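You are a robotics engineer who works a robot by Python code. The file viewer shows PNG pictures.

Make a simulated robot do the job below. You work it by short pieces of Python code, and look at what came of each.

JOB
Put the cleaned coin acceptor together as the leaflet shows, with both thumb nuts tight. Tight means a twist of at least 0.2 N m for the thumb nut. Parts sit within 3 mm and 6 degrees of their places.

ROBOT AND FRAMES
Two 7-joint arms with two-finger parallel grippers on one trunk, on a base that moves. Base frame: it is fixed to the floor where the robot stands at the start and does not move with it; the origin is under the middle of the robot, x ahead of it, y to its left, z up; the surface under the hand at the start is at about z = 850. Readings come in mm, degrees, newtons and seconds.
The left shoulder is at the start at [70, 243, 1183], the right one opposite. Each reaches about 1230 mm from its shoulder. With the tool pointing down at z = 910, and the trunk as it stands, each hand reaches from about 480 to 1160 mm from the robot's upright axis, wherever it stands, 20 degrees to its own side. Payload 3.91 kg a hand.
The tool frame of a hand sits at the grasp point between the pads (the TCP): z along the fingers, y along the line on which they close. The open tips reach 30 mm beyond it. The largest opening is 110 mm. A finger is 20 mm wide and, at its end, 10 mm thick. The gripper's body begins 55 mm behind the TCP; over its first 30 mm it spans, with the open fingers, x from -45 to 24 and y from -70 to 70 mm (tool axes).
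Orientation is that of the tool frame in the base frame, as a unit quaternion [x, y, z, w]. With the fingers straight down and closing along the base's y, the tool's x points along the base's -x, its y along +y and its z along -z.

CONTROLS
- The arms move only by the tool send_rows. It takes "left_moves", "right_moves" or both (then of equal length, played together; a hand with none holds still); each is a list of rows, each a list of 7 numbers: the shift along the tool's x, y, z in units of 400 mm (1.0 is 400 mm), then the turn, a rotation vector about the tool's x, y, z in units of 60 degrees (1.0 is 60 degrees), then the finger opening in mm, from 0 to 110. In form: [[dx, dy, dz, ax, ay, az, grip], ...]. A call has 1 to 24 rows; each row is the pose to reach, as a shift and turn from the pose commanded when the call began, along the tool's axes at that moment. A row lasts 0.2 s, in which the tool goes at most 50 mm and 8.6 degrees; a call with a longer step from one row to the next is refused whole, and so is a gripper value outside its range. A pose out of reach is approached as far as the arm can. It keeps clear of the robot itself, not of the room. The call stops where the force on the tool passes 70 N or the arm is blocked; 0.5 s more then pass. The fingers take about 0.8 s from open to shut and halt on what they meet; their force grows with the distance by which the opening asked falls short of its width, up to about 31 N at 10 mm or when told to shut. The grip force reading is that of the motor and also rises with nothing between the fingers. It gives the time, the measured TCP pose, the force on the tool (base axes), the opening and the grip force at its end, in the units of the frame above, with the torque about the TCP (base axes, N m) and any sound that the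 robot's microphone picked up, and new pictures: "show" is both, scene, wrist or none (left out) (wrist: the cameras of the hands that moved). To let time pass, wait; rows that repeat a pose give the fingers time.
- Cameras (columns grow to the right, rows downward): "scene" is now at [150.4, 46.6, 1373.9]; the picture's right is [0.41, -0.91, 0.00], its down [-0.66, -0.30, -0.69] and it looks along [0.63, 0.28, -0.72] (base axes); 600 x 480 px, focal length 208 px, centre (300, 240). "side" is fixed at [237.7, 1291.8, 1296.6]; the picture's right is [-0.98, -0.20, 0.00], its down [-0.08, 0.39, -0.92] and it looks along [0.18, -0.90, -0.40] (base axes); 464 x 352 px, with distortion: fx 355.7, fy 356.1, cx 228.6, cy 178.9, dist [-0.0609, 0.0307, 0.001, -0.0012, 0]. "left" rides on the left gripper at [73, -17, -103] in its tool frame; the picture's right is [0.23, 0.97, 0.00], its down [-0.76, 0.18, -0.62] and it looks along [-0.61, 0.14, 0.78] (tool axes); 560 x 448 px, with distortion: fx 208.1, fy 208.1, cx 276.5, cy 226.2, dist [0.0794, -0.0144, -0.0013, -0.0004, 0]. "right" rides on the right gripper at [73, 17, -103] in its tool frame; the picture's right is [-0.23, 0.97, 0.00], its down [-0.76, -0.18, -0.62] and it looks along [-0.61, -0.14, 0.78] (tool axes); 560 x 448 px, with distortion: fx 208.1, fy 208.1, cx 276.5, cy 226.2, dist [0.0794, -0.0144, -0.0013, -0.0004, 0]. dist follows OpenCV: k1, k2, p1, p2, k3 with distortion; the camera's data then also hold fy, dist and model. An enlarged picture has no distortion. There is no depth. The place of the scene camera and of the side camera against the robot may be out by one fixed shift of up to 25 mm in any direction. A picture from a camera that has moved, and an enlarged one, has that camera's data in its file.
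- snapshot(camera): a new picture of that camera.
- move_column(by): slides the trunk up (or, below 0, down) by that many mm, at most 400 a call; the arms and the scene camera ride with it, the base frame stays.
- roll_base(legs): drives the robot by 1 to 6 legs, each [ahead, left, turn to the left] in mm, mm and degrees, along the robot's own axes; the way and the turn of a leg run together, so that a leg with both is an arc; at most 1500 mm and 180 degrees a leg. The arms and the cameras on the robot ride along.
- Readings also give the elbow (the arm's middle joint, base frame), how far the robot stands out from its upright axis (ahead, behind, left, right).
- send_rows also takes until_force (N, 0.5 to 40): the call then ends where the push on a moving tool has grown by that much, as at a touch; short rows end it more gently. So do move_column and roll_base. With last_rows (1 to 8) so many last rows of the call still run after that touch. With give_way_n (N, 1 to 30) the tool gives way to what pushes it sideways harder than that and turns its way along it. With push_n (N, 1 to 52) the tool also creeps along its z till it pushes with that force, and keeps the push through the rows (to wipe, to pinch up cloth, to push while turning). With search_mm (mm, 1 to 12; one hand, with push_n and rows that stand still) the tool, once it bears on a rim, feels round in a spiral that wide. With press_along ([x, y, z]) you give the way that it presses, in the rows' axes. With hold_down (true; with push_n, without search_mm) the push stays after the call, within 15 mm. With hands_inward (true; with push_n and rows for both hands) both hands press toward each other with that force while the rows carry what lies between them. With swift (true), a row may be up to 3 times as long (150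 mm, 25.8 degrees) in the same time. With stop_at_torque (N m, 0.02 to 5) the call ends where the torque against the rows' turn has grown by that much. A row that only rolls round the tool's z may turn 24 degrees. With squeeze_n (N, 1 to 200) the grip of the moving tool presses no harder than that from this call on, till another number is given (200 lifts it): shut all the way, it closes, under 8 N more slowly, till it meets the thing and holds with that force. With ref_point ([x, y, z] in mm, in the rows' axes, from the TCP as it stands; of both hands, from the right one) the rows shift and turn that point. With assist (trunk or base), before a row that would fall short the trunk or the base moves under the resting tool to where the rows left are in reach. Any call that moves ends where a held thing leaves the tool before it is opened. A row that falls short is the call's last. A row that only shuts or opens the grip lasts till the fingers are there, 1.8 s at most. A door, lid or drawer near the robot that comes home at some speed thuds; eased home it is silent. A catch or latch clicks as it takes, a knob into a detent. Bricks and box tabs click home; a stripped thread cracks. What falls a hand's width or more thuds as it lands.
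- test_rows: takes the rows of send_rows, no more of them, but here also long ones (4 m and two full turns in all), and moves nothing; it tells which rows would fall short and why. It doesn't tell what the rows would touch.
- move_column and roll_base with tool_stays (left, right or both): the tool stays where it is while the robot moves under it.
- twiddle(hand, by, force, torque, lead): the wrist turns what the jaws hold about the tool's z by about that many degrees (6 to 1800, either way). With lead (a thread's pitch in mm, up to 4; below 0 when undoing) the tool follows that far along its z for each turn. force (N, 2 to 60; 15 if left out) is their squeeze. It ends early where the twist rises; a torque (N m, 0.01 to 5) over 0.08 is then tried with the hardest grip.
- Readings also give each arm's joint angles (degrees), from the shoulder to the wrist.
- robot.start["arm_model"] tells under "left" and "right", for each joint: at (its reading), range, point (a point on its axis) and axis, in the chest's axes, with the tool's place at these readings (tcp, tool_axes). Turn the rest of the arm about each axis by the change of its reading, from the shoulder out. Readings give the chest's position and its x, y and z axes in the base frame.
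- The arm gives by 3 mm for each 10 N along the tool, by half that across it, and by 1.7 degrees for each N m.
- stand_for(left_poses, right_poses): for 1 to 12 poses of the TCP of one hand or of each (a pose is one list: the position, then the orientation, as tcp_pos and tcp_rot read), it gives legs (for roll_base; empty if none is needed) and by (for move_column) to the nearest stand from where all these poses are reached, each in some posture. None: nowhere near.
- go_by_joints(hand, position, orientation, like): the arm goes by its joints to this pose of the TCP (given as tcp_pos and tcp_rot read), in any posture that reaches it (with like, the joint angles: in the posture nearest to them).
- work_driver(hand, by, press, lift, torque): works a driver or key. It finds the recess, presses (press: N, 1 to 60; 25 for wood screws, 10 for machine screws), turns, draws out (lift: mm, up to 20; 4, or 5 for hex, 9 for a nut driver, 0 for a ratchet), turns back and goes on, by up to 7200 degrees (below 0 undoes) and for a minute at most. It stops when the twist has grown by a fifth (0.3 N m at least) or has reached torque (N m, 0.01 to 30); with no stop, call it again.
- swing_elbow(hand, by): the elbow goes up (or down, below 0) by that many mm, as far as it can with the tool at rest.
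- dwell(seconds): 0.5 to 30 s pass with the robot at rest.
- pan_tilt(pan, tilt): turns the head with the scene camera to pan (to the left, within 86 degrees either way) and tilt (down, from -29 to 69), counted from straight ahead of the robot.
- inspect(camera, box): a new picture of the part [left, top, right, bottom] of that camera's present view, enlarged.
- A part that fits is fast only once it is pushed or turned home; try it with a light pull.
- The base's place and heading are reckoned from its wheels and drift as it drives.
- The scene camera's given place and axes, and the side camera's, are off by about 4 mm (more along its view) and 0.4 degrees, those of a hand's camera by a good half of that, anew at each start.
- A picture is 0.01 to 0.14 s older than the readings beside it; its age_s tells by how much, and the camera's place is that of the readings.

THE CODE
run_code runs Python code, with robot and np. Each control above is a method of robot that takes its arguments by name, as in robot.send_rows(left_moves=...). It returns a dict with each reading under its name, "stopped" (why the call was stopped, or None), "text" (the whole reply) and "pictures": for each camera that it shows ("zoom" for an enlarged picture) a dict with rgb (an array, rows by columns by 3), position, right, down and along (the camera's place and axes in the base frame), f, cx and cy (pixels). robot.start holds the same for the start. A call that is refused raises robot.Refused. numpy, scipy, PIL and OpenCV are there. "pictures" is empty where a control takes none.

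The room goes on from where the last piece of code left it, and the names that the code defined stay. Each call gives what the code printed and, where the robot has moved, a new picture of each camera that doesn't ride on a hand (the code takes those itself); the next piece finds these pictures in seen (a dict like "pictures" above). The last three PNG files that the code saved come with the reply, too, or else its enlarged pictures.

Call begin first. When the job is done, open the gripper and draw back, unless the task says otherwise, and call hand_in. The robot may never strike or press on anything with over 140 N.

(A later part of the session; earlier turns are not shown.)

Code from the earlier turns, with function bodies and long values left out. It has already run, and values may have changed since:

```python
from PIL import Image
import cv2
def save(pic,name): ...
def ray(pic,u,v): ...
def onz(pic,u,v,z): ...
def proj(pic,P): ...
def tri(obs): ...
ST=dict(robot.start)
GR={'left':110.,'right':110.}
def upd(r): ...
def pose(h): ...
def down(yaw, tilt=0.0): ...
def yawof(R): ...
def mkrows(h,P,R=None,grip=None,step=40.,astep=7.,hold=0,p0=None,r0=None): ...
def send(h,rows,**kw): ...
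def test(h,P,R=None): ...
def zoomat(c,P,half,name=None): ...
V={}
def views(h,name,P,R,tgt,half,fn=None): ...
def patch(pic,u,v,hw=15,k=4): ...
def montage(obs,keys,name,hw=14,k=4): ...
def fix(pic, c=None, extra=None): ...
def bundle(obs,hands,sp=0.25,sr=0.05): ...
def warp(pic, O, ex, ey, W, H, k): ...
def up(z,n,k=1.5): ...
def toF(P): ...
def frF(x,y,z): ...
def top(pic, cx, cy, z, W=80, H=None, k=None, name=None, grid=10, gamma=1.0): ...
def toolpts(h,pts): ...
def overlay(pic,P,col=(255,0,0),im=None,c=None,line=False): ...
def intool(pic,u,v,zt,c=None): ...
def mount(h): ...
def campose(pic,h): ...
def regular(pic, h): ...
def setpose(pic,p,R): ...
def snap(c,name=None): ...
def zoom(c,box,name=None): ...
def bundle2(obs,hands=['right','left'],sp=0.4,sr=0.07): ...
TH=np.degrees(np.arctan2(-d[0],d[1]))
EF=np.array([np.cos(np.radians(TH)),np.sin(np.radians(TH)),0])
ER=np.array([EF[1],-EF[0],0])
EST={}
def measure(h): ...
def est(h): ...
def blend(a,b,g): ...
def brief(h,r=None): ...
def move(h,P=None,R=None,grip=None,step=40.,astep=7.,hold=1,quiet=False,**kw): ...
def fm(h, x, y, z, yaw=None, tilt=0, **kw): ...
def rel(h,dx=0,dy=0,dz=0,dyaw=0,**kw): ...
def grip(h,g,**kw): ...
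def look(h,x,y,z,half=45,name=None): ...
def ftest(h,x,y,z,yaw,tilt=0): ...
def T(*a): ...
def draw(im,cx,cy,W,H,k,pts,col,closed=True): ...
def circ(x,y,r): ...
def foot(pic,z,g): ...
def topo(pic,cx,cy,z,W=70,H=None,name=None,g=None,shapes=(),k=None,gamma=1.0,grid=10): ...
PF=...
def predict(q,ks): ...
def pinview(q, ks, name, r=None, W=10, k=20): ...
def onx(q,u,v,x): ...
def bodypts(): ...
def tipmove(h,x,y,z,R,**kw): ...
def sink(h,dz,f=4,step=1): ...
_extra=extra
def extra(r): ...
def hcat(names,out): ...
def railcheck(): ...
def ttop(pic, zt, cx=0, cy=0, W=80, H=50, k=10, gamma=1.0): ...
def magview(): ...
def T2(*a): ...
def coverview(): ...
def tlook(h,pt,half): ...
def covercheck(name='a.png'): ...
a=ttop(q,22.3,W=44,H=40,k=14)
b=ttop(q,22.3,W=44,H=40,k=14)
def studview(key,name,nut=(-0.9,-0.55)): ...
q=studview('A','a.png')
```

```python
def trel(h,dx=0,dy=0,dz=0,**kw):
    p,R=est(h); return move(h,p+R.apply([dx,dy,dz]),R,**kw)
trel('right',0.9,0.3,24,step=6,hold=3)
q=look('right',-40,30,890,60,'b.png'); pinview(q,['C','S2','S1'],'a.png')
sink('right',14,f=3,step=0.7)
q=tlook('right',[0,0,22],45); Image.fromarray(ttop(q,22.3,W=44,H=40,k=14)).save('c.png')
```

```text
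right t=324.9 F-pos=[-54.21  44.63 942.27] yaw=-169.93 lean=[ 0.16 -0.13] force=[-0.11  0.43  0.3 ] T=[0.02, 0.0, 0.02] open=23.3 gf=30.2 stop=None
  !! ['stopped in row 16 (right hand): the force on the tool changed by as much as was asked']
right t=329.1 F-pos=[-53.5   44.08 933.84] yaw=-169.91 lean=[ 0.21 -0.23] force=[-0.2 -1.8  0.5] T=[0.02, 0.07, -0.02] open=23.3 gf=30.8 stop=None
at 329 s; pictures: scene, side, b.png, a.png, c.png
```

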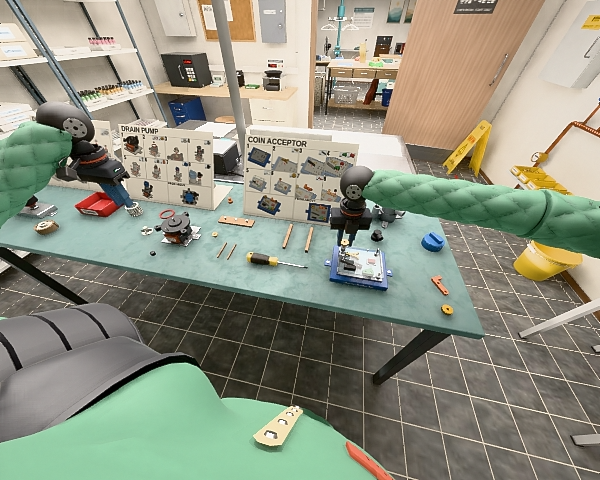

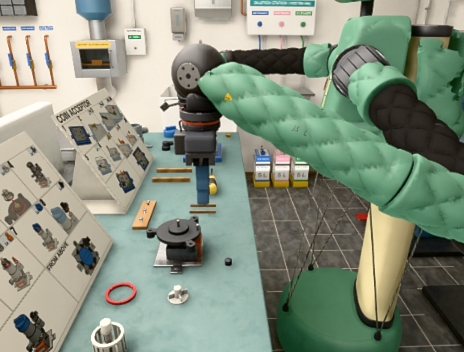

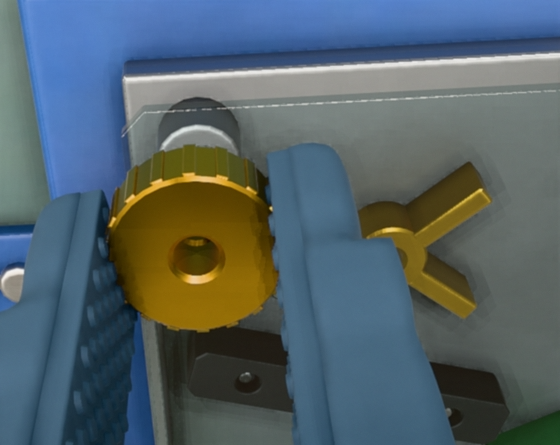

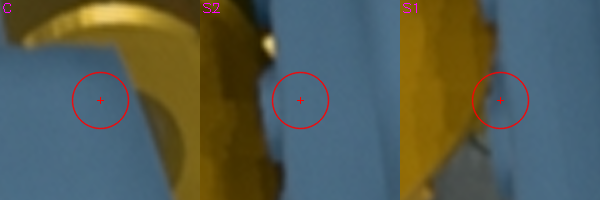

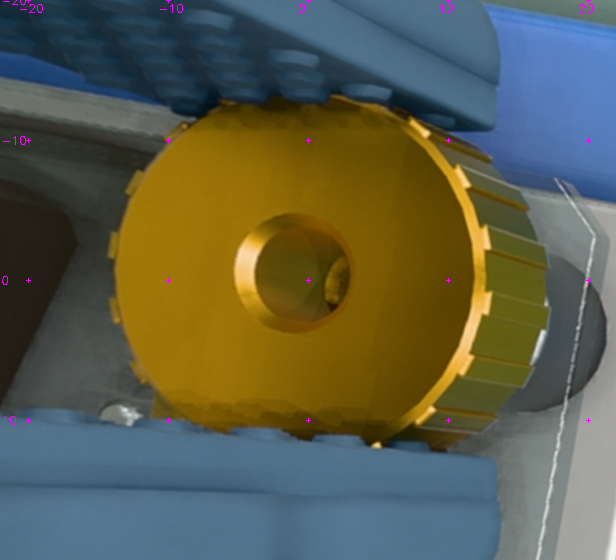

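```python
def raw(h,rows,**kw):
    r=send(h,rows,**kw); EST[h]=measure(h); brief(h); x=_extra(r)
    if x: print('  !!',x)
    return r
rel('right',0,-0.4,0,hold=2)
r=raw('right',[[0,0,0,0,0,0,0]]*8,push_n=5)
```

```text
right t=329.7 F-pos=[-53.32  43.86 933.78] yaw=-169.92 lean=[ 0.2  -0.27] force=[-0.09 -2.23  0.7 ] T=[0.0, 0.12, 0.01] open=23.3 gf=30.8 stop=None
right t=331.5 F-pos=[-54.82  43.81 933.26] yaw=-169.87 lean=[ 0.25 -0.3 ] force=[ 0.37 -2.44  3.3 ] T=[-0.02, 0.08, -0.01] open=23.3 gf=30.6 stop=None
at 332 s; pictures: scene, side
```

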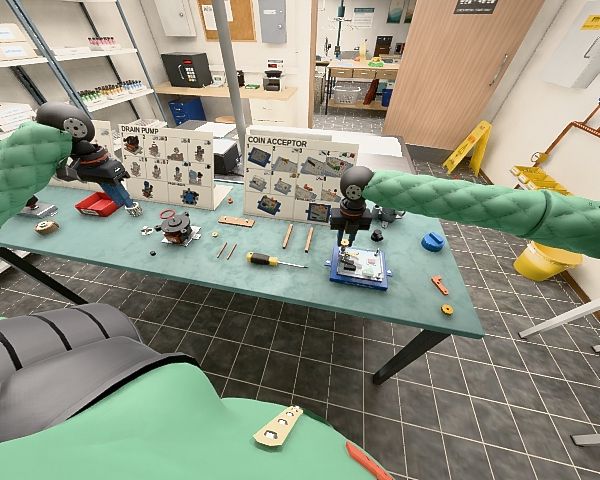

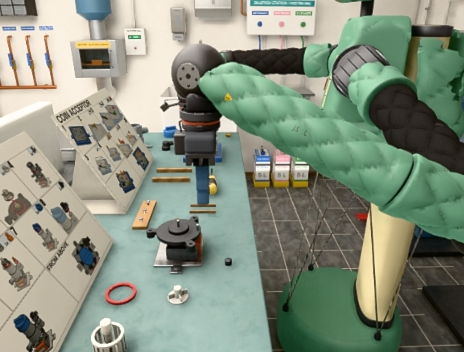

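```python
rel('right',0,-0.5,0,hold=2)
r=raw('right',[[0,0,0,0,0,0,0]]*8,push_n=5)
def nutview(name):
    p,R=est('right'); q=tlook('right',[5,0,30],50)
    a=ttop(q,22.3,4,0,44,40,k=13); zt=p[2]-877.75; b=ttop(q,zt,4,0,44,40,k=13)
    cv2.polylines(b,[np.round(((circ(-0.9,-0.55,7.5)-[4-22,-20])*13)*16).astype(np.int32)],True,(255,0,0),1,cv2.LINE_AA,4)
    Image.fromarray(np.hstack([a,b])).save(name)
nutview('a.png')
zoomat('scene',frF(-54,44,900),18,'b.png')
```

```text
right t=332.2 F-pos=[-54.86  43.44 933.21] yaw=-169.87 lean=[ 0.26 -0.3 ] force=[ 0.99 -2.89  3.3 ] T=[-0.03, 0.08, 0.01] open=23.3 gf=30.9 stop=None
right t=334.0 F-pos=[-53.84  43.62 932.96] yaw=-169.81 lean=[ 0.22 -0.34] force=[-0.56 -3.87  4.4 ] T=[-0.01, 0.08, 0.03] open=23.3 gf=30.5 stop=None
at 334 s; pictures: scene, side, a.png, b.png
```

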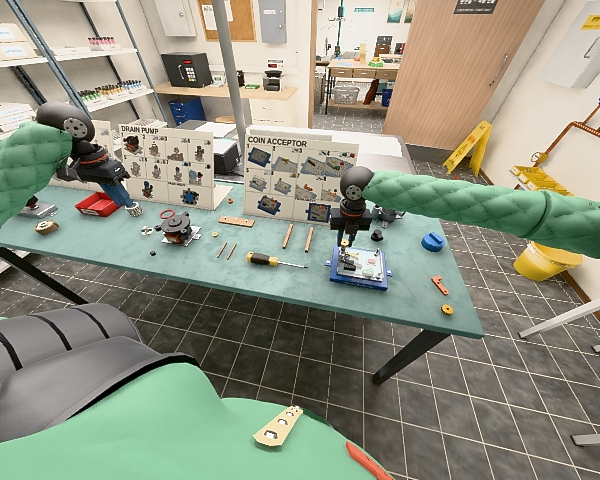

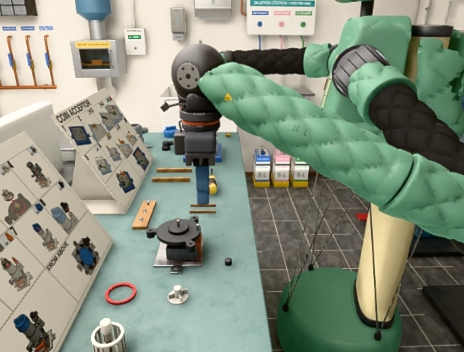

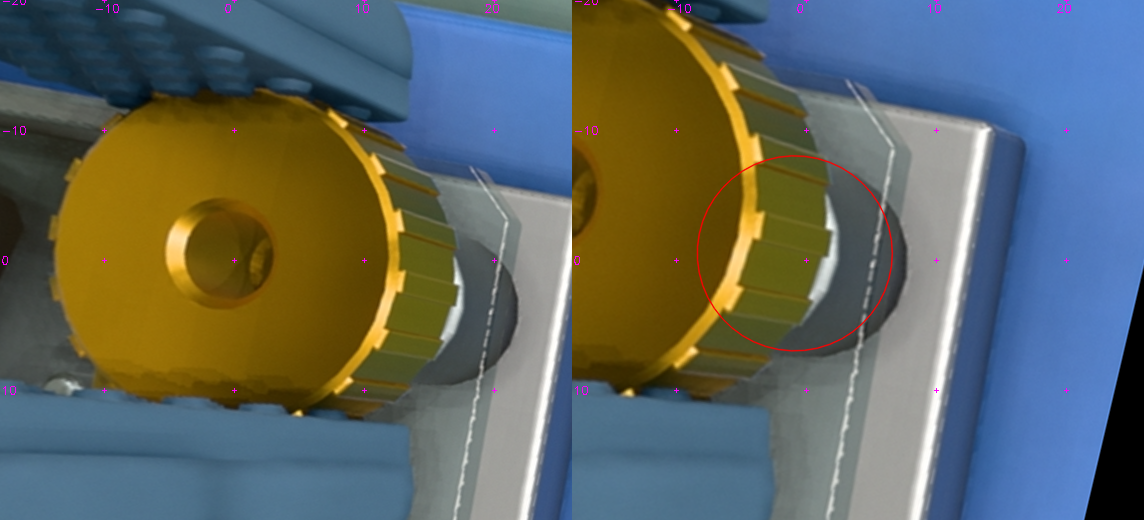

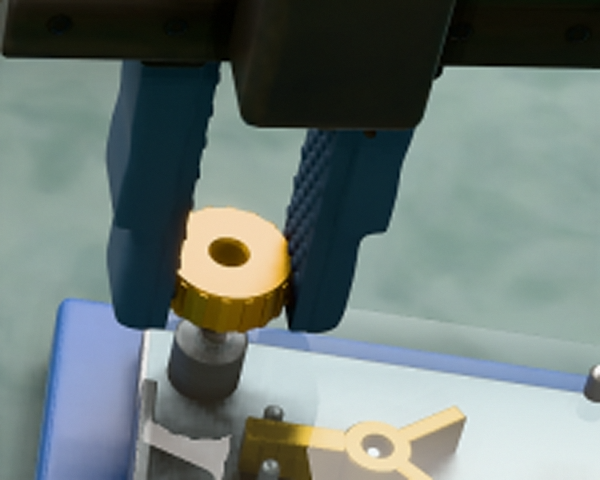

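```python
def fmean(h,s=1.0):
    r=upd(robot.dwell(seconds=s)); F=np.array(r[h+'_force']); return np.array([F@ER,F@EF,F[2]]),r[h+'_torque']
print(fmean('right'))
for i in range(2):
    rel('right',0,-0.5,0,hold=2,quiet=True); print('moved',fmean('right'))
    r=raw('right',[[0,0,0,0,0,0,0]]*8,push_n=5); print('pushed',fmean('right'))
nutview('a.png')
```

```text
(array([-1.38, -3.38,  2.8 ]), [-0.01, 0.08, -0.01])
moved (array([ 1.89, -2.07,  0.9 ]), [-0.02, 0.03, 0.01])
right t=338.5 F-pos=[-54.01  42.35 928.58] yaw=-169.91 lean=[ 0.35 -0.19] force=[ 2.56 -1.4   3.7 ] T=[-0.07, 0.02, -0.03] open=23.3 gf=31.3 stop=None
pushed (array([ 1.75, -1.32,  4.3 ]), [-0.03, 0.07, -0.02])
moved (array([ 2.1 , -2.52,  5.  ]), [-0.05, 0.04, -0.04])
right t=343.0 F-pos=[-54.03  42.34 928.59] yaw=-169.92 lean=[ 0.35 -0.19] force=[ 2.6  -2.12  3.4 ] T=[-0.06, 0.09, -0.02] open=23.3 gf=31.1 stop=None
pushed (array([ 2.79, -1.24,  3.8 ]), [-0.06, 0.03, -0.05])
at 344 s; pictures: scene, side, a.png
```

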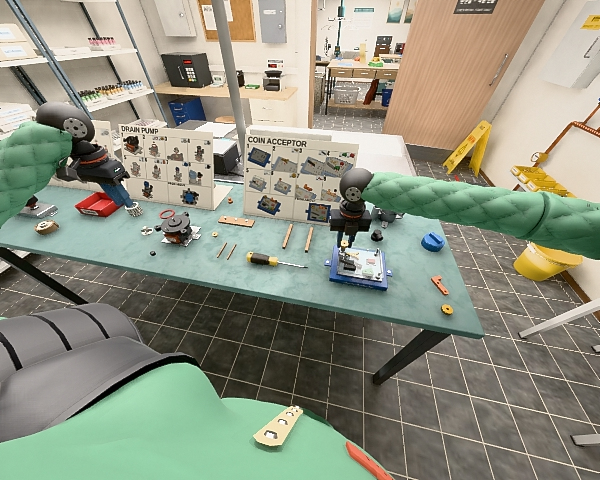

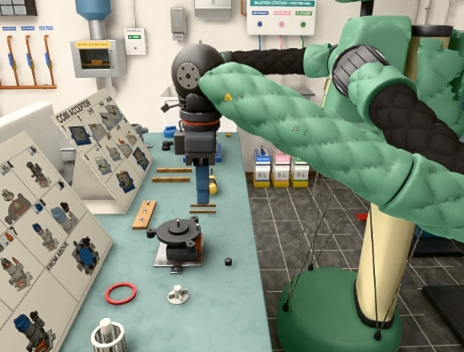

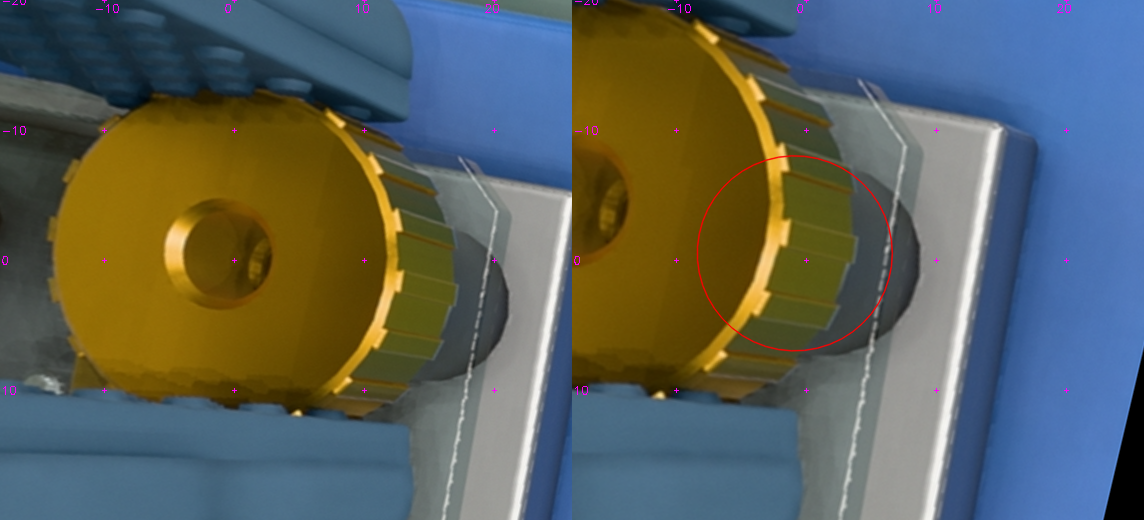

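```python
rel('right',0,0,0.8,quiet=True)
grip('right',34)
nutview('a.png')
rel('right',0,0,25,step=5,hold=3)
q=V['nA1']=look('right',-54,44,900,45,'b.png')
a=topo(q,-54,44,906.3,40,k=14); 
fm('right',-54,44,955,10,hold=3)
q=V['nA2']=look('right',-54,44,900,45)
b=topo(q,-54,44,906.3,40,k=14); Image.fromarray(np.hstack([a,b])).save('c.png')
```

```text
right t=346.1 F-pos=[-54.03  42.35 929.06] yaw=-169.92 lean=[ 0.35 -0.19] force=[-0.14 -0.17 -0.3 ] T=[0.0, 0.02, 0.0] open=34.2 gf=0.1 stop=None
right t=347.8 F-pos=[-54.01  42.54 953.61] yaw=-169.93 lean=[ 0.12 -0.07] force=[-0.37  0.19  0.6 ] T=[0.03, -0.01, -0.02] open=34.2 gf=0.1 stop=None
right t=350.7 F-pos=[-54.3   43.32 954.47] yaw=-37.93 lean=[-0.    0.04] force=[ 0.08 -0.12 -0.3 ] T=[-0.05, 0.02, 0.0] open=34.2 gf=0.0 stop=None
  !! ['right hand out of reach, approached as far as the arm can: row 1 (row 1: joint 7 at its end (1 is at the shoulder)']
at 351 s; pictures: scene, side, a.png, b.png, c.png
```

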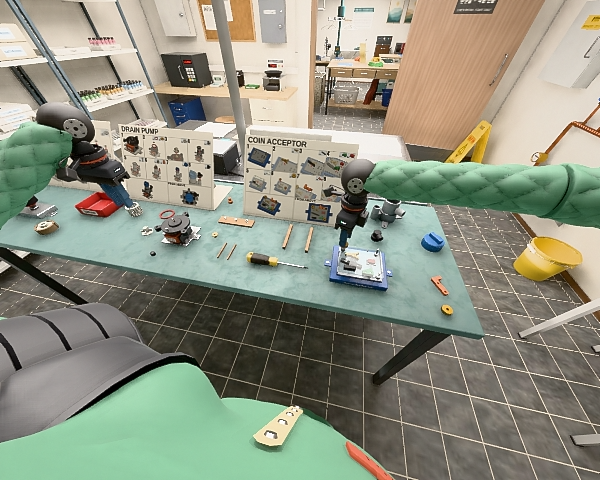

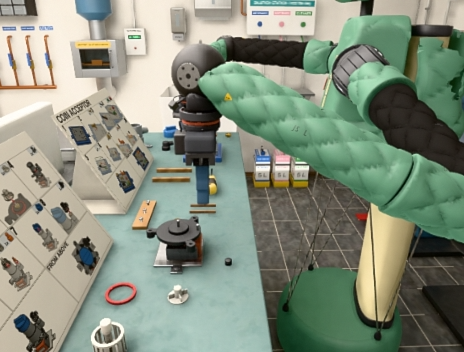

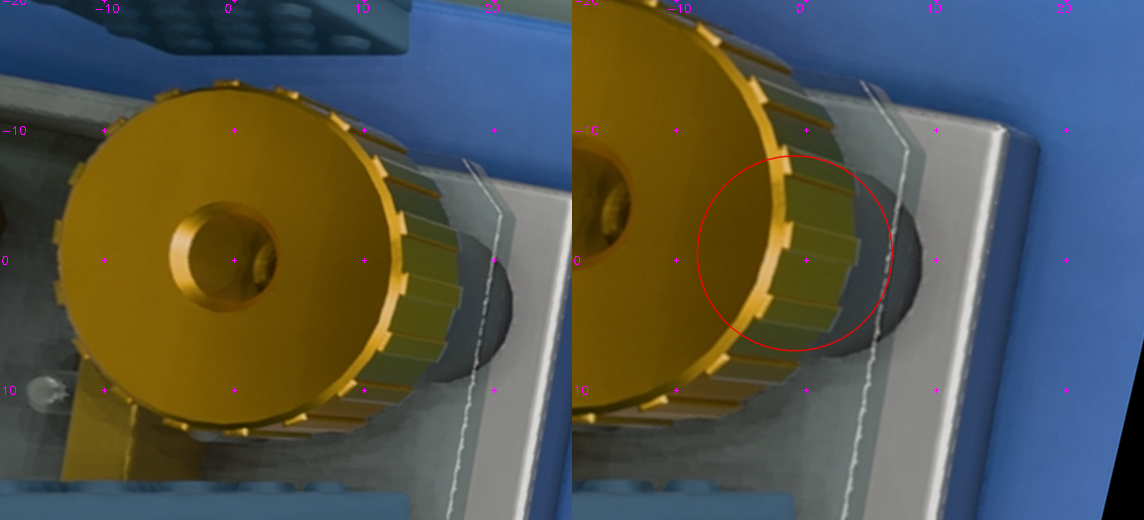

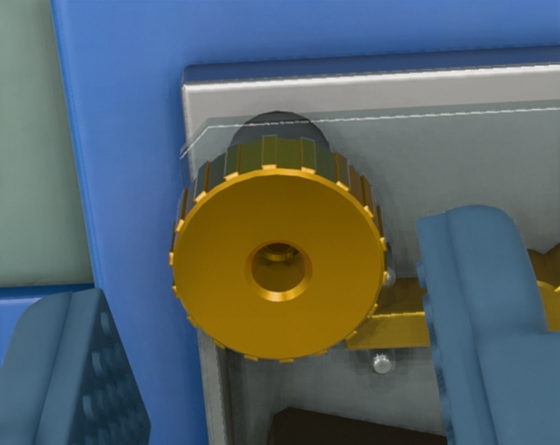

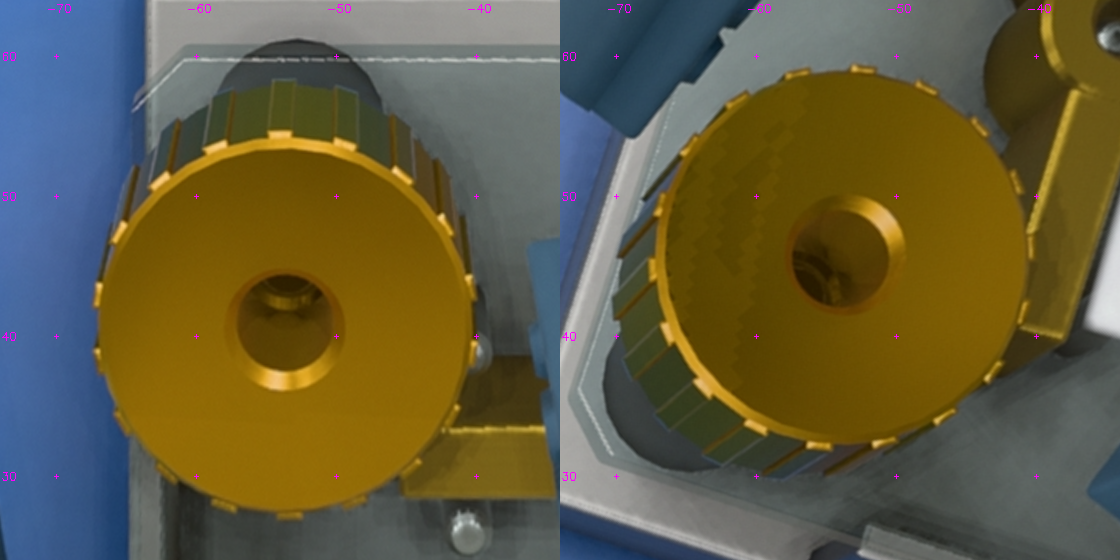

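```python
EST['right']=measure('right'); brief('right'); print(ST['right_joint angles'],ST['right_elbow'])
_move=move
def move(h,P=None,R=None,**kw):
    r=_move(h,P,R,**kw); m=measure(h)
    if np.degrees((EST[h][1].inv()*m[1]).magnitude())>1.5: EST[h]=m; print('  (pose re-read)')
    return r
fm('right',-54,44,956,150,quiet=True)
fm('right',-54,44,956,90,hold=3); print(ST['right_joint angles'],ST['right_elbow'])
V['nA2']=look('right',-54,44,900,45)
fm('right',-54,44,956,10,hold=3)
V['nA3']=look('right',-54,44,900,45)
Image.fromarray(np.hstack([topo(V[n],-54,44,906.3,40,k=11) for n in('nA1','nA2','nA3')])).save('c.png')
```

```text
right t=350.7 F-pos=[-54.76  42.3  953.67] yaw=-109.83 lean=[0.04 0.08] force=[ 0.08 -0.12 -0.3 ] T=[-0.05, 0.02, 0.0] open=34.2 gf=0.0 stop=None
[93.8, 21.6, -98.6, 112.8, 90.0, -81.8, -171.9] [583.8, -406.6, 1215.7]
right t=356.7 F-pos=[-54.15  44.18 955.71] yaw=89.96 lean=[0.08 0.11] force=[-0.11  0.43 -0.7 ] T=[0.0, 0.0, -0.02] open=34.2 gf=0.1 stop=None
[95.1, 21.4, -99.6, 112.7, 90.8, -81.0, -11.7] [584.7, -404.2, 1227.4]
right t=359.8 F-pos=[-53.57  43.93 956.37] yaw=9.98 lean=[-0.02 -0.05] force=[ 0.92 -0.    0.4 ] T=[0.0, 0.01, 0.01] open=34.2 gf=0.1 stop=None
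at 360 s; pictures: scene, side, c.png
```

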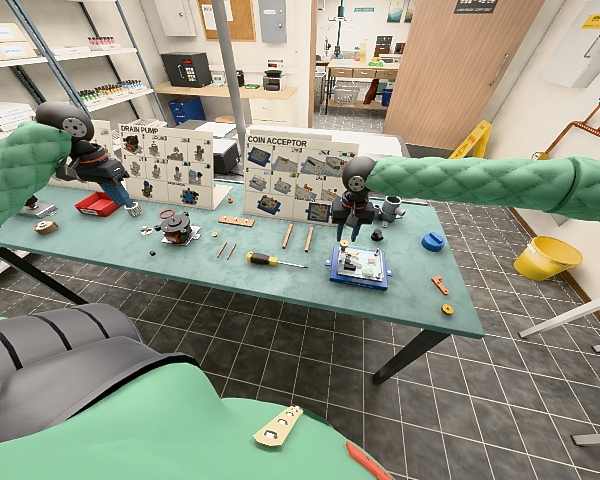

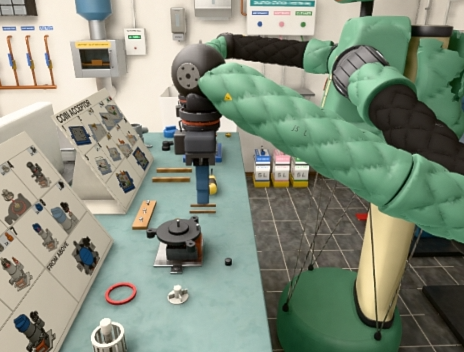

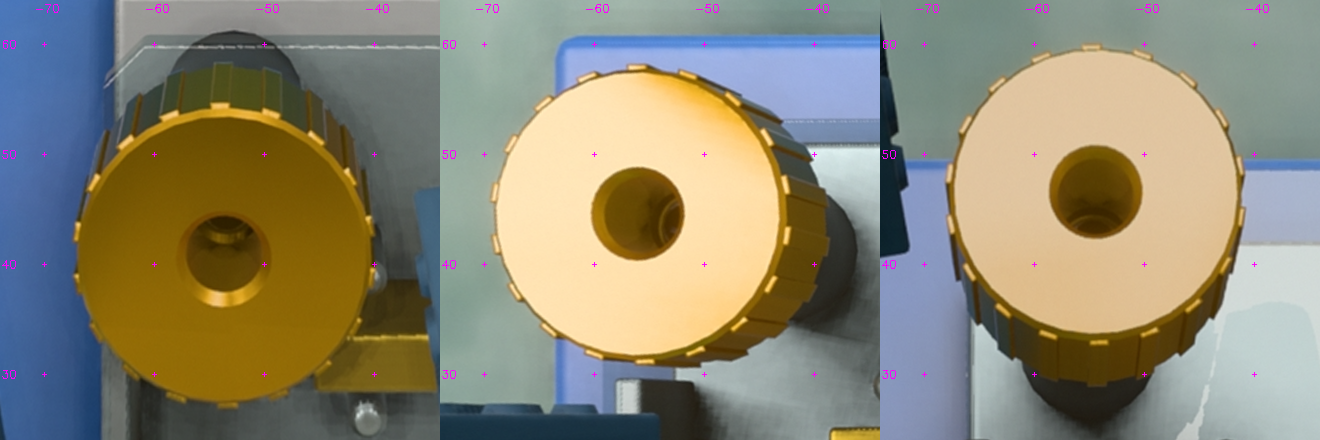

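```python
print(T2(('nA1',-53.7,40.6,906.3),('nA2',-56.1,44.6,906.3),('nA3',-54.8,46.7,906.3)))
fm('right',-54.2,43.8,950,110,quiet=True)
fm('right',-54.2,43.8,945,200,hold=2,quiet=True)
fm('right',-54.2,43.8,931,200,step=3,hold=3,until_force=4)
def nutc(ztop,name):
    p,R=est('right'); q=tlook('right',[0,0,p[2]-ztop],45); im=ttop(q,p[2]-ztop,0,0,40,40,k=16)
    for r in(4.0,13.1): cv2.polylines(im,[np.round(((circ(0,0,r)+20)*16)*16).astype(np.int32)],True,(0,255,255),1,cv2.LINE_AA,4)
    Image.fromarray(im).save(name); return q
nutc(912.3,'a.png')
```

```text
(array([-54.01,  43.79, 911.55]), [0.58, 0.54, 0.92])
right t=368.1 F-pos=[-54.11  43.71 930.93] yaw=-160.02 lean=[ 0.   -0.03] force=[ 0.23 -0.36 -0.1 ] T=[-0.02, 0.01, 0.02] open=34.2 gf=0.0 stop=None
at 368 s; pictures: scene, side, a.png
```

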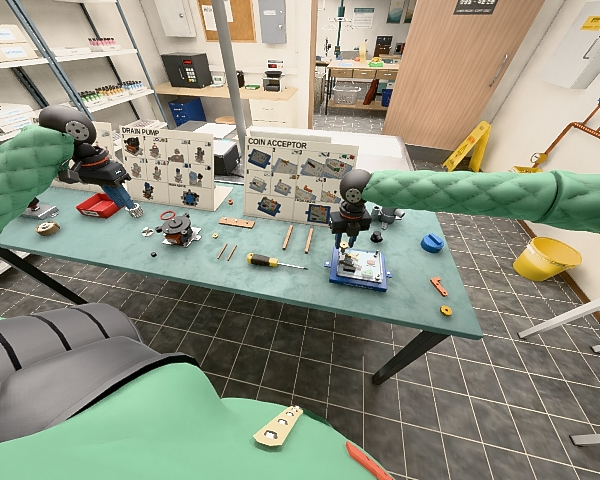

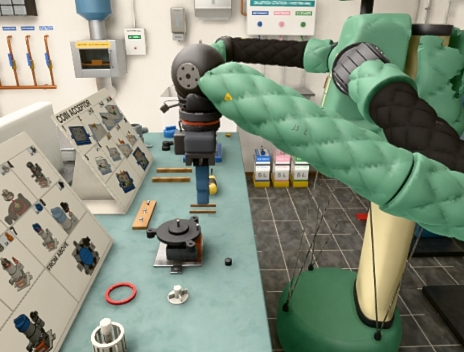

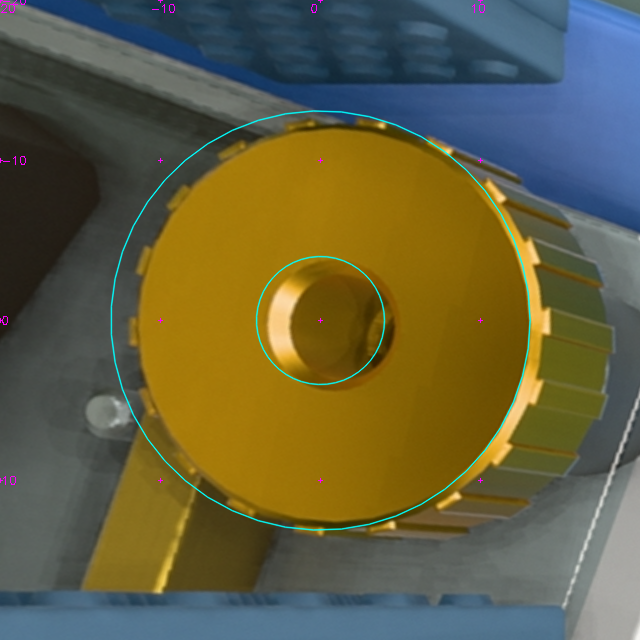

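```python
trel('right',0.35,0.3,0,hold=2,quiet=True)
grip('right',0,squeeze_n=18)
print(fmean('right'))
for k in range(3):
    rows=[[0,0,0,0,0,15*(i+1)/60,0] for i in range(6)]
    r=raw('right',rows,push_n=3,stop_at_torque=0.15)
    if r['stopped']: break
print(fmean('right'))
nutc(911.3,'a.png')
```

```text
right t=370.0 F-pos=[-53.76  44.08 930.73] yaw=-160.03 lean=[-0.02 -0.04] force=[-2.14 -0.85  1.3 ] T=[0.0, 0.05, 0.02] open=24.5 gf=17.6 stop=None
(array([-2.43, -0.78,  2.2 ]), [-0.03, 0.02, -0.05])
right t=372.7 F-pos=[-52.73  44.18 930.59] yaw=109.98 lean=[-0.19 -0.07] force=[-2.25 -3.18  0.9 ] T=[0.0, 0.01, 0.03] open=23.4 gf=17.3 stop=None
right t=374.3 F-pos=[-53.    43.91 930.26] yaw=19.91 lean=[-0.17 -0.29] force=[-0.32 -5.05  3.6 ] T=[-0.01, 0.07, 0.02] open=23.4 gf=17.8 stop=None
right t=376.0 F-pos=[-53.77  43.81 930.11] yaw=-69.98 lean=[-0.39 -0.04] force=[-3.26 -1.73  4.7 ] T=[0.09, 0.17, 0.03] open=23.4 gf=18.0 stop=None
(array([-4.31, -1.39,  3.3 ]), [0.12, 0.15, 0.04])
at 377 s; pictures: scene, side, a.png
```

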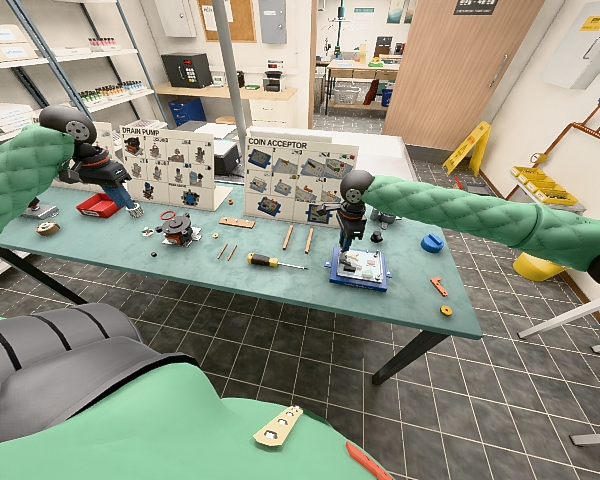

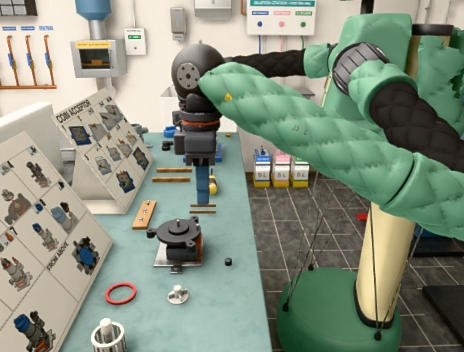

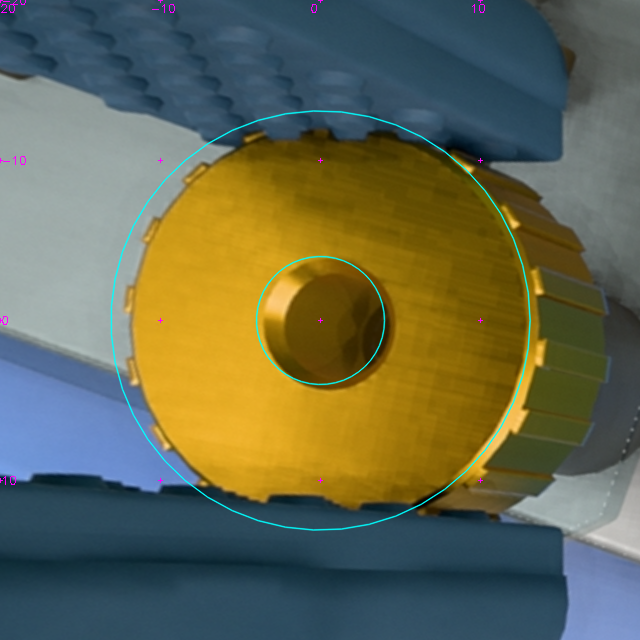

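```python
rel('right',-0.4,-0.35,0.5,quiet=True)
grip('right',33,squeeze_n=200)
rel('right',0,0,0,80,quiet=True); rel('right',0,0,0,80)
def twid(h,by,**kw):
    r=upd(robot.twiddle(hand=h,by=by,**kw)); GR[h]=float(r[h+'_opening']); EST[h]=measure(h); brief(h); print(_extra(r)); return r
r=twid('right',720,lead=1.0,torque=0.3,force=15)
nutc(909,'a.png')
```

```text
right t=379.1 F-pos=[-54.11  43.56 930.31] yaw=-70.05 lean=[-0.28 -0.1 ] force=[ 0.23 -0.36 -0.1 ] T=[0.04, -0.02, 0.01] open=33.8 gf=0.0 stop=None
right t=385.0 F-pos=[-53.88  44.18 929.79] yaw=90.02 lean=[0.4  0.08] force=[0.23 0.56 0.4 ] T=[0.0, -0.02, 0.01] open=33.8 gf=0.1 stop=None
right t=431.0 F-pos=[-54.    43.53 929.99] yaw=89.68 lean=[-0.    0.35] force=[-0.62  0.45  0.1 ] T=[-0.03, 0.01, 0.01] open=39.3 gf=0.1 stop=None
['fingers rolled: 720.0', 'strokes: 6']
at 431 s; pictures: scene, side, a.png
```

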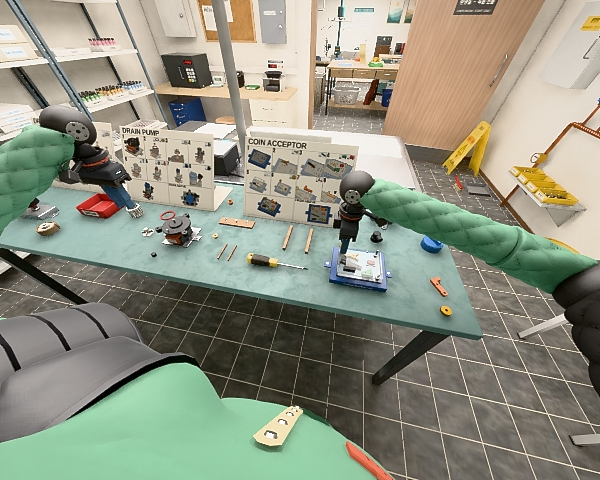

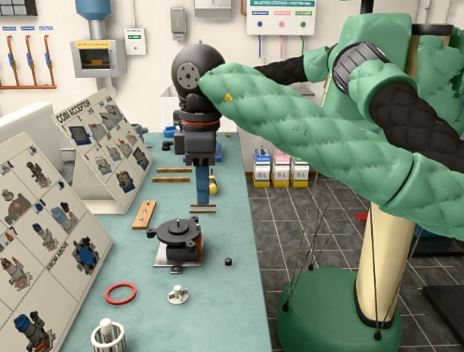

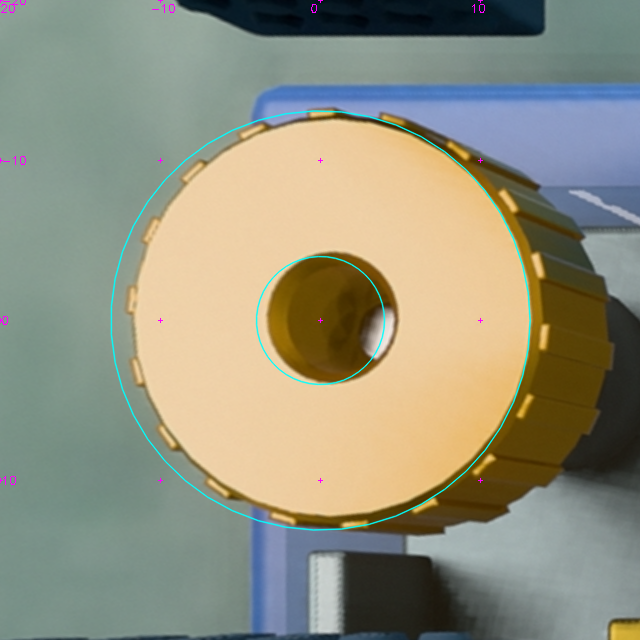

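```python
print(ST['right_joint angles'],ST['right_elbow'])
r=twid('right',1080,lead=1.0,torque=0.3,force=15)
print(r['text'])
nutc(907.5,'a.png')
```

```text
[73.4, 21.4, -80.1, 112.4, 76.3, -98.8, -14.0] [565.5, -403.6, 1050.8]
right t=492.9 F-pos=[-54.23  43.73 933.28] yaw=-79.85 lean=[0.43 0.49] force=[ 0.31 -0.89 -0.4 ] T=[-0.02, -0.01, 0.0] open=39.8 gf=0.1 stop=None
['the right forearm leant on something, up to 56 N', 'hardest press of base, trunk or arm so far: 51 N', 'fingers rolled: 890.0', 'strokes: 8']
clock: 492.9
left_tcp_pos: [397.7, 723.7, 1050.0]
left_tcp_rot: [-0.111, 0.994, 0.001, -0.001]
left_force: [0.4, -0.5, -0.3]
left_mean force: [-0.03, -0.03, 0.03]
left_torque: [-0.01, 0.02, 0.02]
left_opening: 23.6
left_gripper_force: 0.0
left_joint angles: [-46.0, 64.4, 67.4, 121.3, 83.3, -114.4, 20.6]
left_elbow: [-65.4, 744.8, 1042.7]
right_tcp_pos: [623.9, 93.0, 933.8]
right_tcp_rot: [0.553, 0.833, 0.001, 0.006]
right_force: [-0.8, -0.5, -0.4]
right_mean force: [-0.05, 0.48, 0.44]
right_torque: [-0.02, -0.01, 0.0]
right_opening: 39.8
right_gripper_force: 0.1
right_joint angles: [57.8, 16.2, -62.9, 112.3, 64.4, -115.4, 149.7]
right_elbow: [524.4, -361.0, 926.6]
the right forearm leant on something, up to 56 N
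trunk travel left (down, up): [-640.0, 300.0]
robot x, y, heading: [2.1, 2.7, -0.0]
stands out: [685.0, 270.0, 829.0, 442.0]
chest position: [6.3, 4.5, 1194.1]
chest axes: [[1.0, 0.0, -0.0061], [0.0, 1.0, -0.0046], [0.0061, 0.0046, 1.0]]
head pan, tilt: [24.3, 45.9]
hardest press of base, trunk or arm so far: 51 N
fingers rolled: 890.0
strokes: 8
at 493 s; hardest press of base, trunk or arm so far: 51 N; pictures: scene, side, a.png
```

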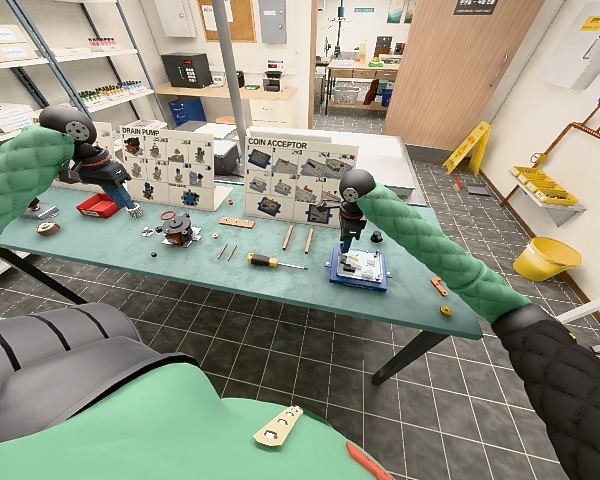

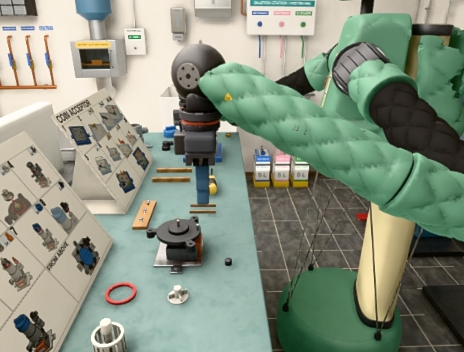

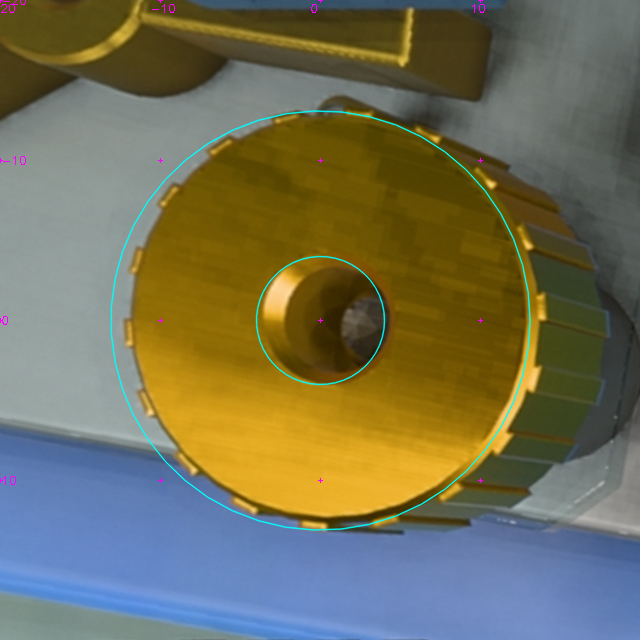

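```python
r=upd(robot.swing_elbow(hand='right',by=300)); EST['right']=measure('right'); brief('right'); print(_extra(r),ST['right_joint angles'],ST['right_elbow'])
zoom('scene',[320,190,490,345],'a.png')
```

```text
right t=495.4 F-pos=[-52.86  42.69 933.6 ] yaw=-79.80 lean=[0.45 0.52] force=[-0.09 -0.39  0.  ] T=[0.02, -0.01, -0.02] open=39.8 gf=0.1 stop=None
['hardest press of base, trunk or arm so far: 51 N'] [95.2, 20.8, -102.9, 112.5, 89.3, -78.0, 158.5] [586.1, -401.9, 1231.5]
at 495 s; hardest press of base, trunk or arm so far: 51 N; pictures: scene, side, a.png
```

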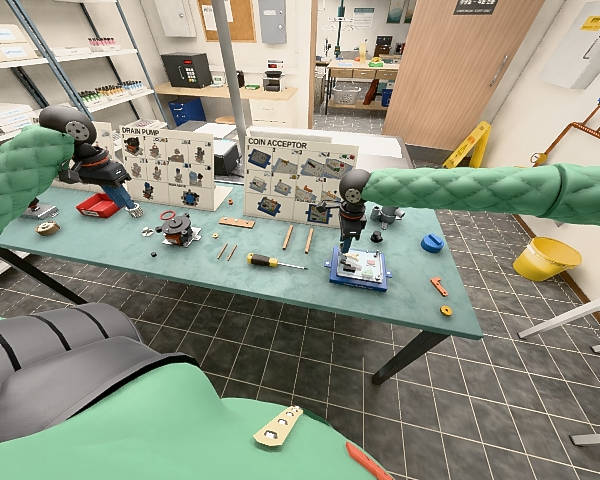

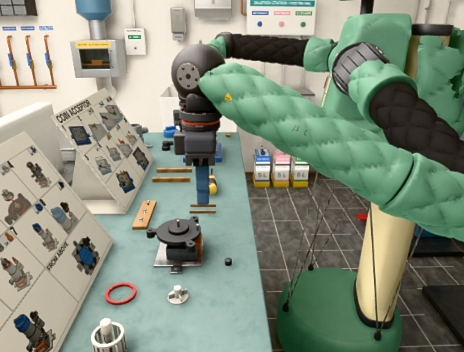

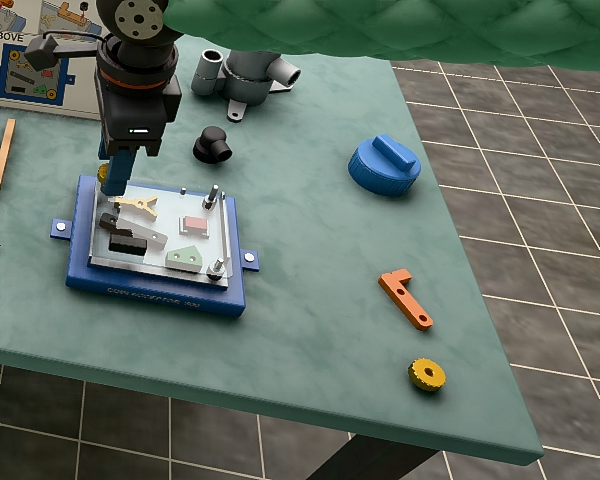

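```python
fm('right',-54.1,43.8,934,10,quiet=True)
fm('right',-54.1,43.8,934,100,quiet=True,grip=34)
fm('right',-54.1,43.8,927,140,hold=3,until_force=5)
print(ST['right_joint angles'],ST['right_elbow'])
nutc(907.3,'a.png')
```

```text
!! ['hardest press of base, trunk or arm so far: 51 N']
  !! ['hardest press of base, trunk or arm so far: 51 N']
right t=503.6 F-pos=[-54.05  43.61 926.8 ] yaw=139.91 lean=[ 0.06 -0.09] force=[-0.17  0.14  0.7 ] T=[0.02, 0.01, -0.02] open=34.1 gf=0.1 stop=None
  !! ['hardest press of base, trunk or arm so far: 51 N']
[94.9, 20.7, -103.1, 112.1, 89.7, -77.7, -61.6] [586.5, -400.8, 1229.4]
at 504 s; hardest press of base, trunk or arm so far: 51 N; pictures: scene, side, a.png
```

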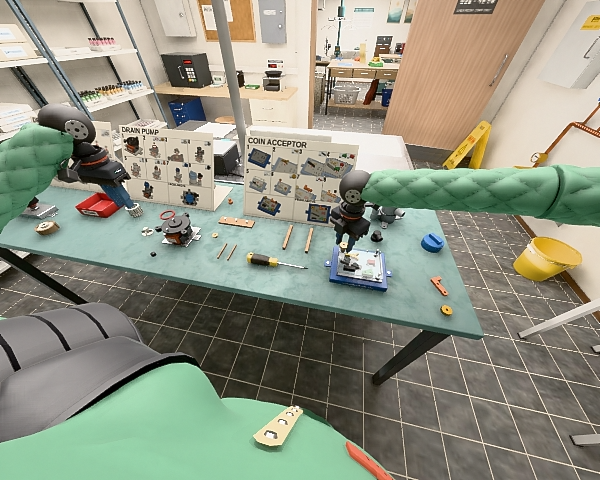

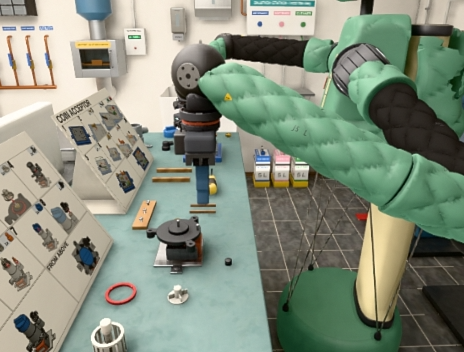

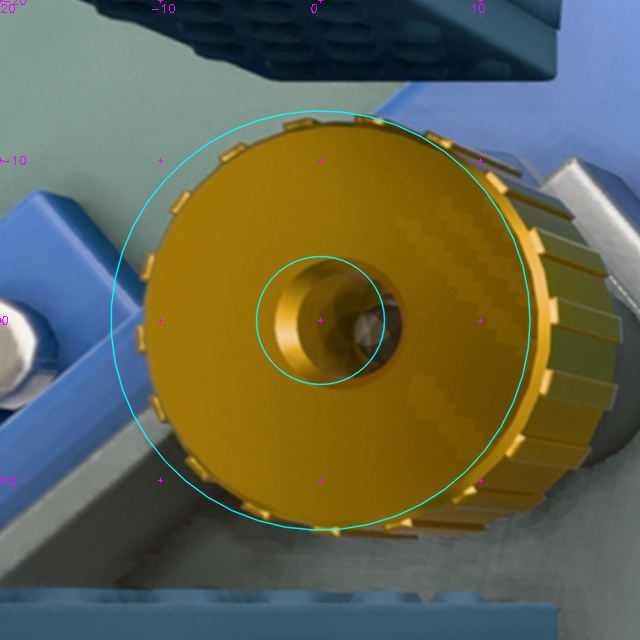

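```python
_extra0=_extra
def _extra(r): return [l for l in _extra0(r) if not l.startswith('hardest press')]
def tz(h,n=4):
    # mean twist about the vertical and mean force over a few short rests
    T=[];F=[]
    for i in range(n):
        r=upd(robot.dwell(seconds=0.5)); T.append(r[h+'_torque'][2]); F.append(r.get(h+'_mean force',r[h+'_force']))
    F=np.mean(F,0); return round(float(np.mean(T)),3),np.array([F@ER,F@EF,F[2]])
def turn(h,deg,per,stop,g=0):
    n=int(np.ceil(abs(deg)/per)); y0=yawof(est(h)[1])
    rows=[[0,0,deg*(i+1)/n/360/400,0,0,deg*(i+1)/n/60,g] for i in range(n)]
    r=send(h,rows,stop_at_torque=stop); EST[h]=measure(h)
    print('turned %.1f'%((y0-yawof(est(h)[1])+90)%360-90),'Tz',ST[h+'_torque'][2],'elbow z',ST[h+'_elbow'][2],'stop:',(r['stopped'] or '')[:70],[l for l in _extra(r) if not l.startswith('stopped')])
    return r
trel('right',0.4,0,0,hold=2,quiet=True)
print('free',tz('right'))
grip('right',0,squeeze_n=200)
print('held',tz('right'))
r=turn('right',60,2.5,0.12); print(tz('right'))
```

```text
free (-0.015, array([ 0.12, -0.03, -0.01]))
right t=507.1 F-pos=[-53.89  43.69 926.71] yaw=139.85 lean=[ 0.1  -0.14] force=[ 2.44 -1.47 -0.9 ] T=[-0.04, -0.01, -0.03] open=25.0 gf=31.3 stop=None
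held (-0.007, array([ 2.16, -1.9 ,  0.07]))
turned 17.9 Tz -0.15 elbow z 1229.0 stop: stopped in row 9 (right hand): the torque grew by the amount asked; th []
(-0.04, array([ 1.72, -1.83,  1.31]))
at 514 s; hardest press of base, trunk or arm so far: 51 N; pictures: scene, side
```

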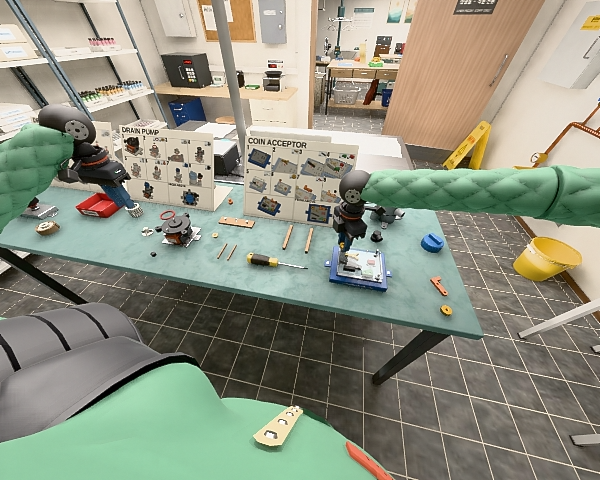

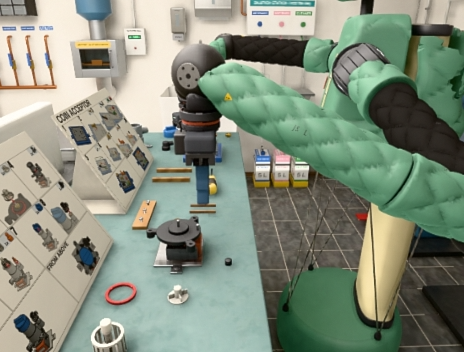

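```python
def steps(h,n,d,limit,g=0):
    out=[]
    for i in range(n):
        r=send(h,[[0,0,0,0,0,d/60,g]]*2); t=[r[h+'_torque'][2]]
        r2=upd(robot.dwell(seconds=0.5)); t.append(r2[h+'_torque'][2]); x=_extra(r)+_extra(r2)
        out.append(t); print(f"{(i+1)*d:.1f} yaw {yawof(pose(h)[1])-TH:.1f} Tz {t} Fz {r2[h+'_force'][2]} open {r2[h+'_opening']}",x or '')
        if np.mean(t)>limit or r['stopped'] or x: break
    EST[h]=measure(h)
qa=nutc(906.3,'t1.png')
steps('right',14,2,0.27)
qb=nutc(906.3,'t2.png'); hcat(['t1.png','t2.png'],'a.png')
```

```text
2.0 yaw 120.5 Tz [0.22, 0.13] Fz -0.6 open 23.0 
4.0 yaw 118.6 Tz [0.3, 0.22] Fz -0.3 open 23.6 
6.0 yaw 116.7 Tz [0.35, 0.15] Fz 0.2 open 23.7 
8.0 yaw 114.5 Tz [0.4, 0.17] Fz 0.9 open 23.7
at 518 s; hardest press of base, trunk or arm so far: 51 N; pictures: scene, side, t1.png, t2.png, a.png
```

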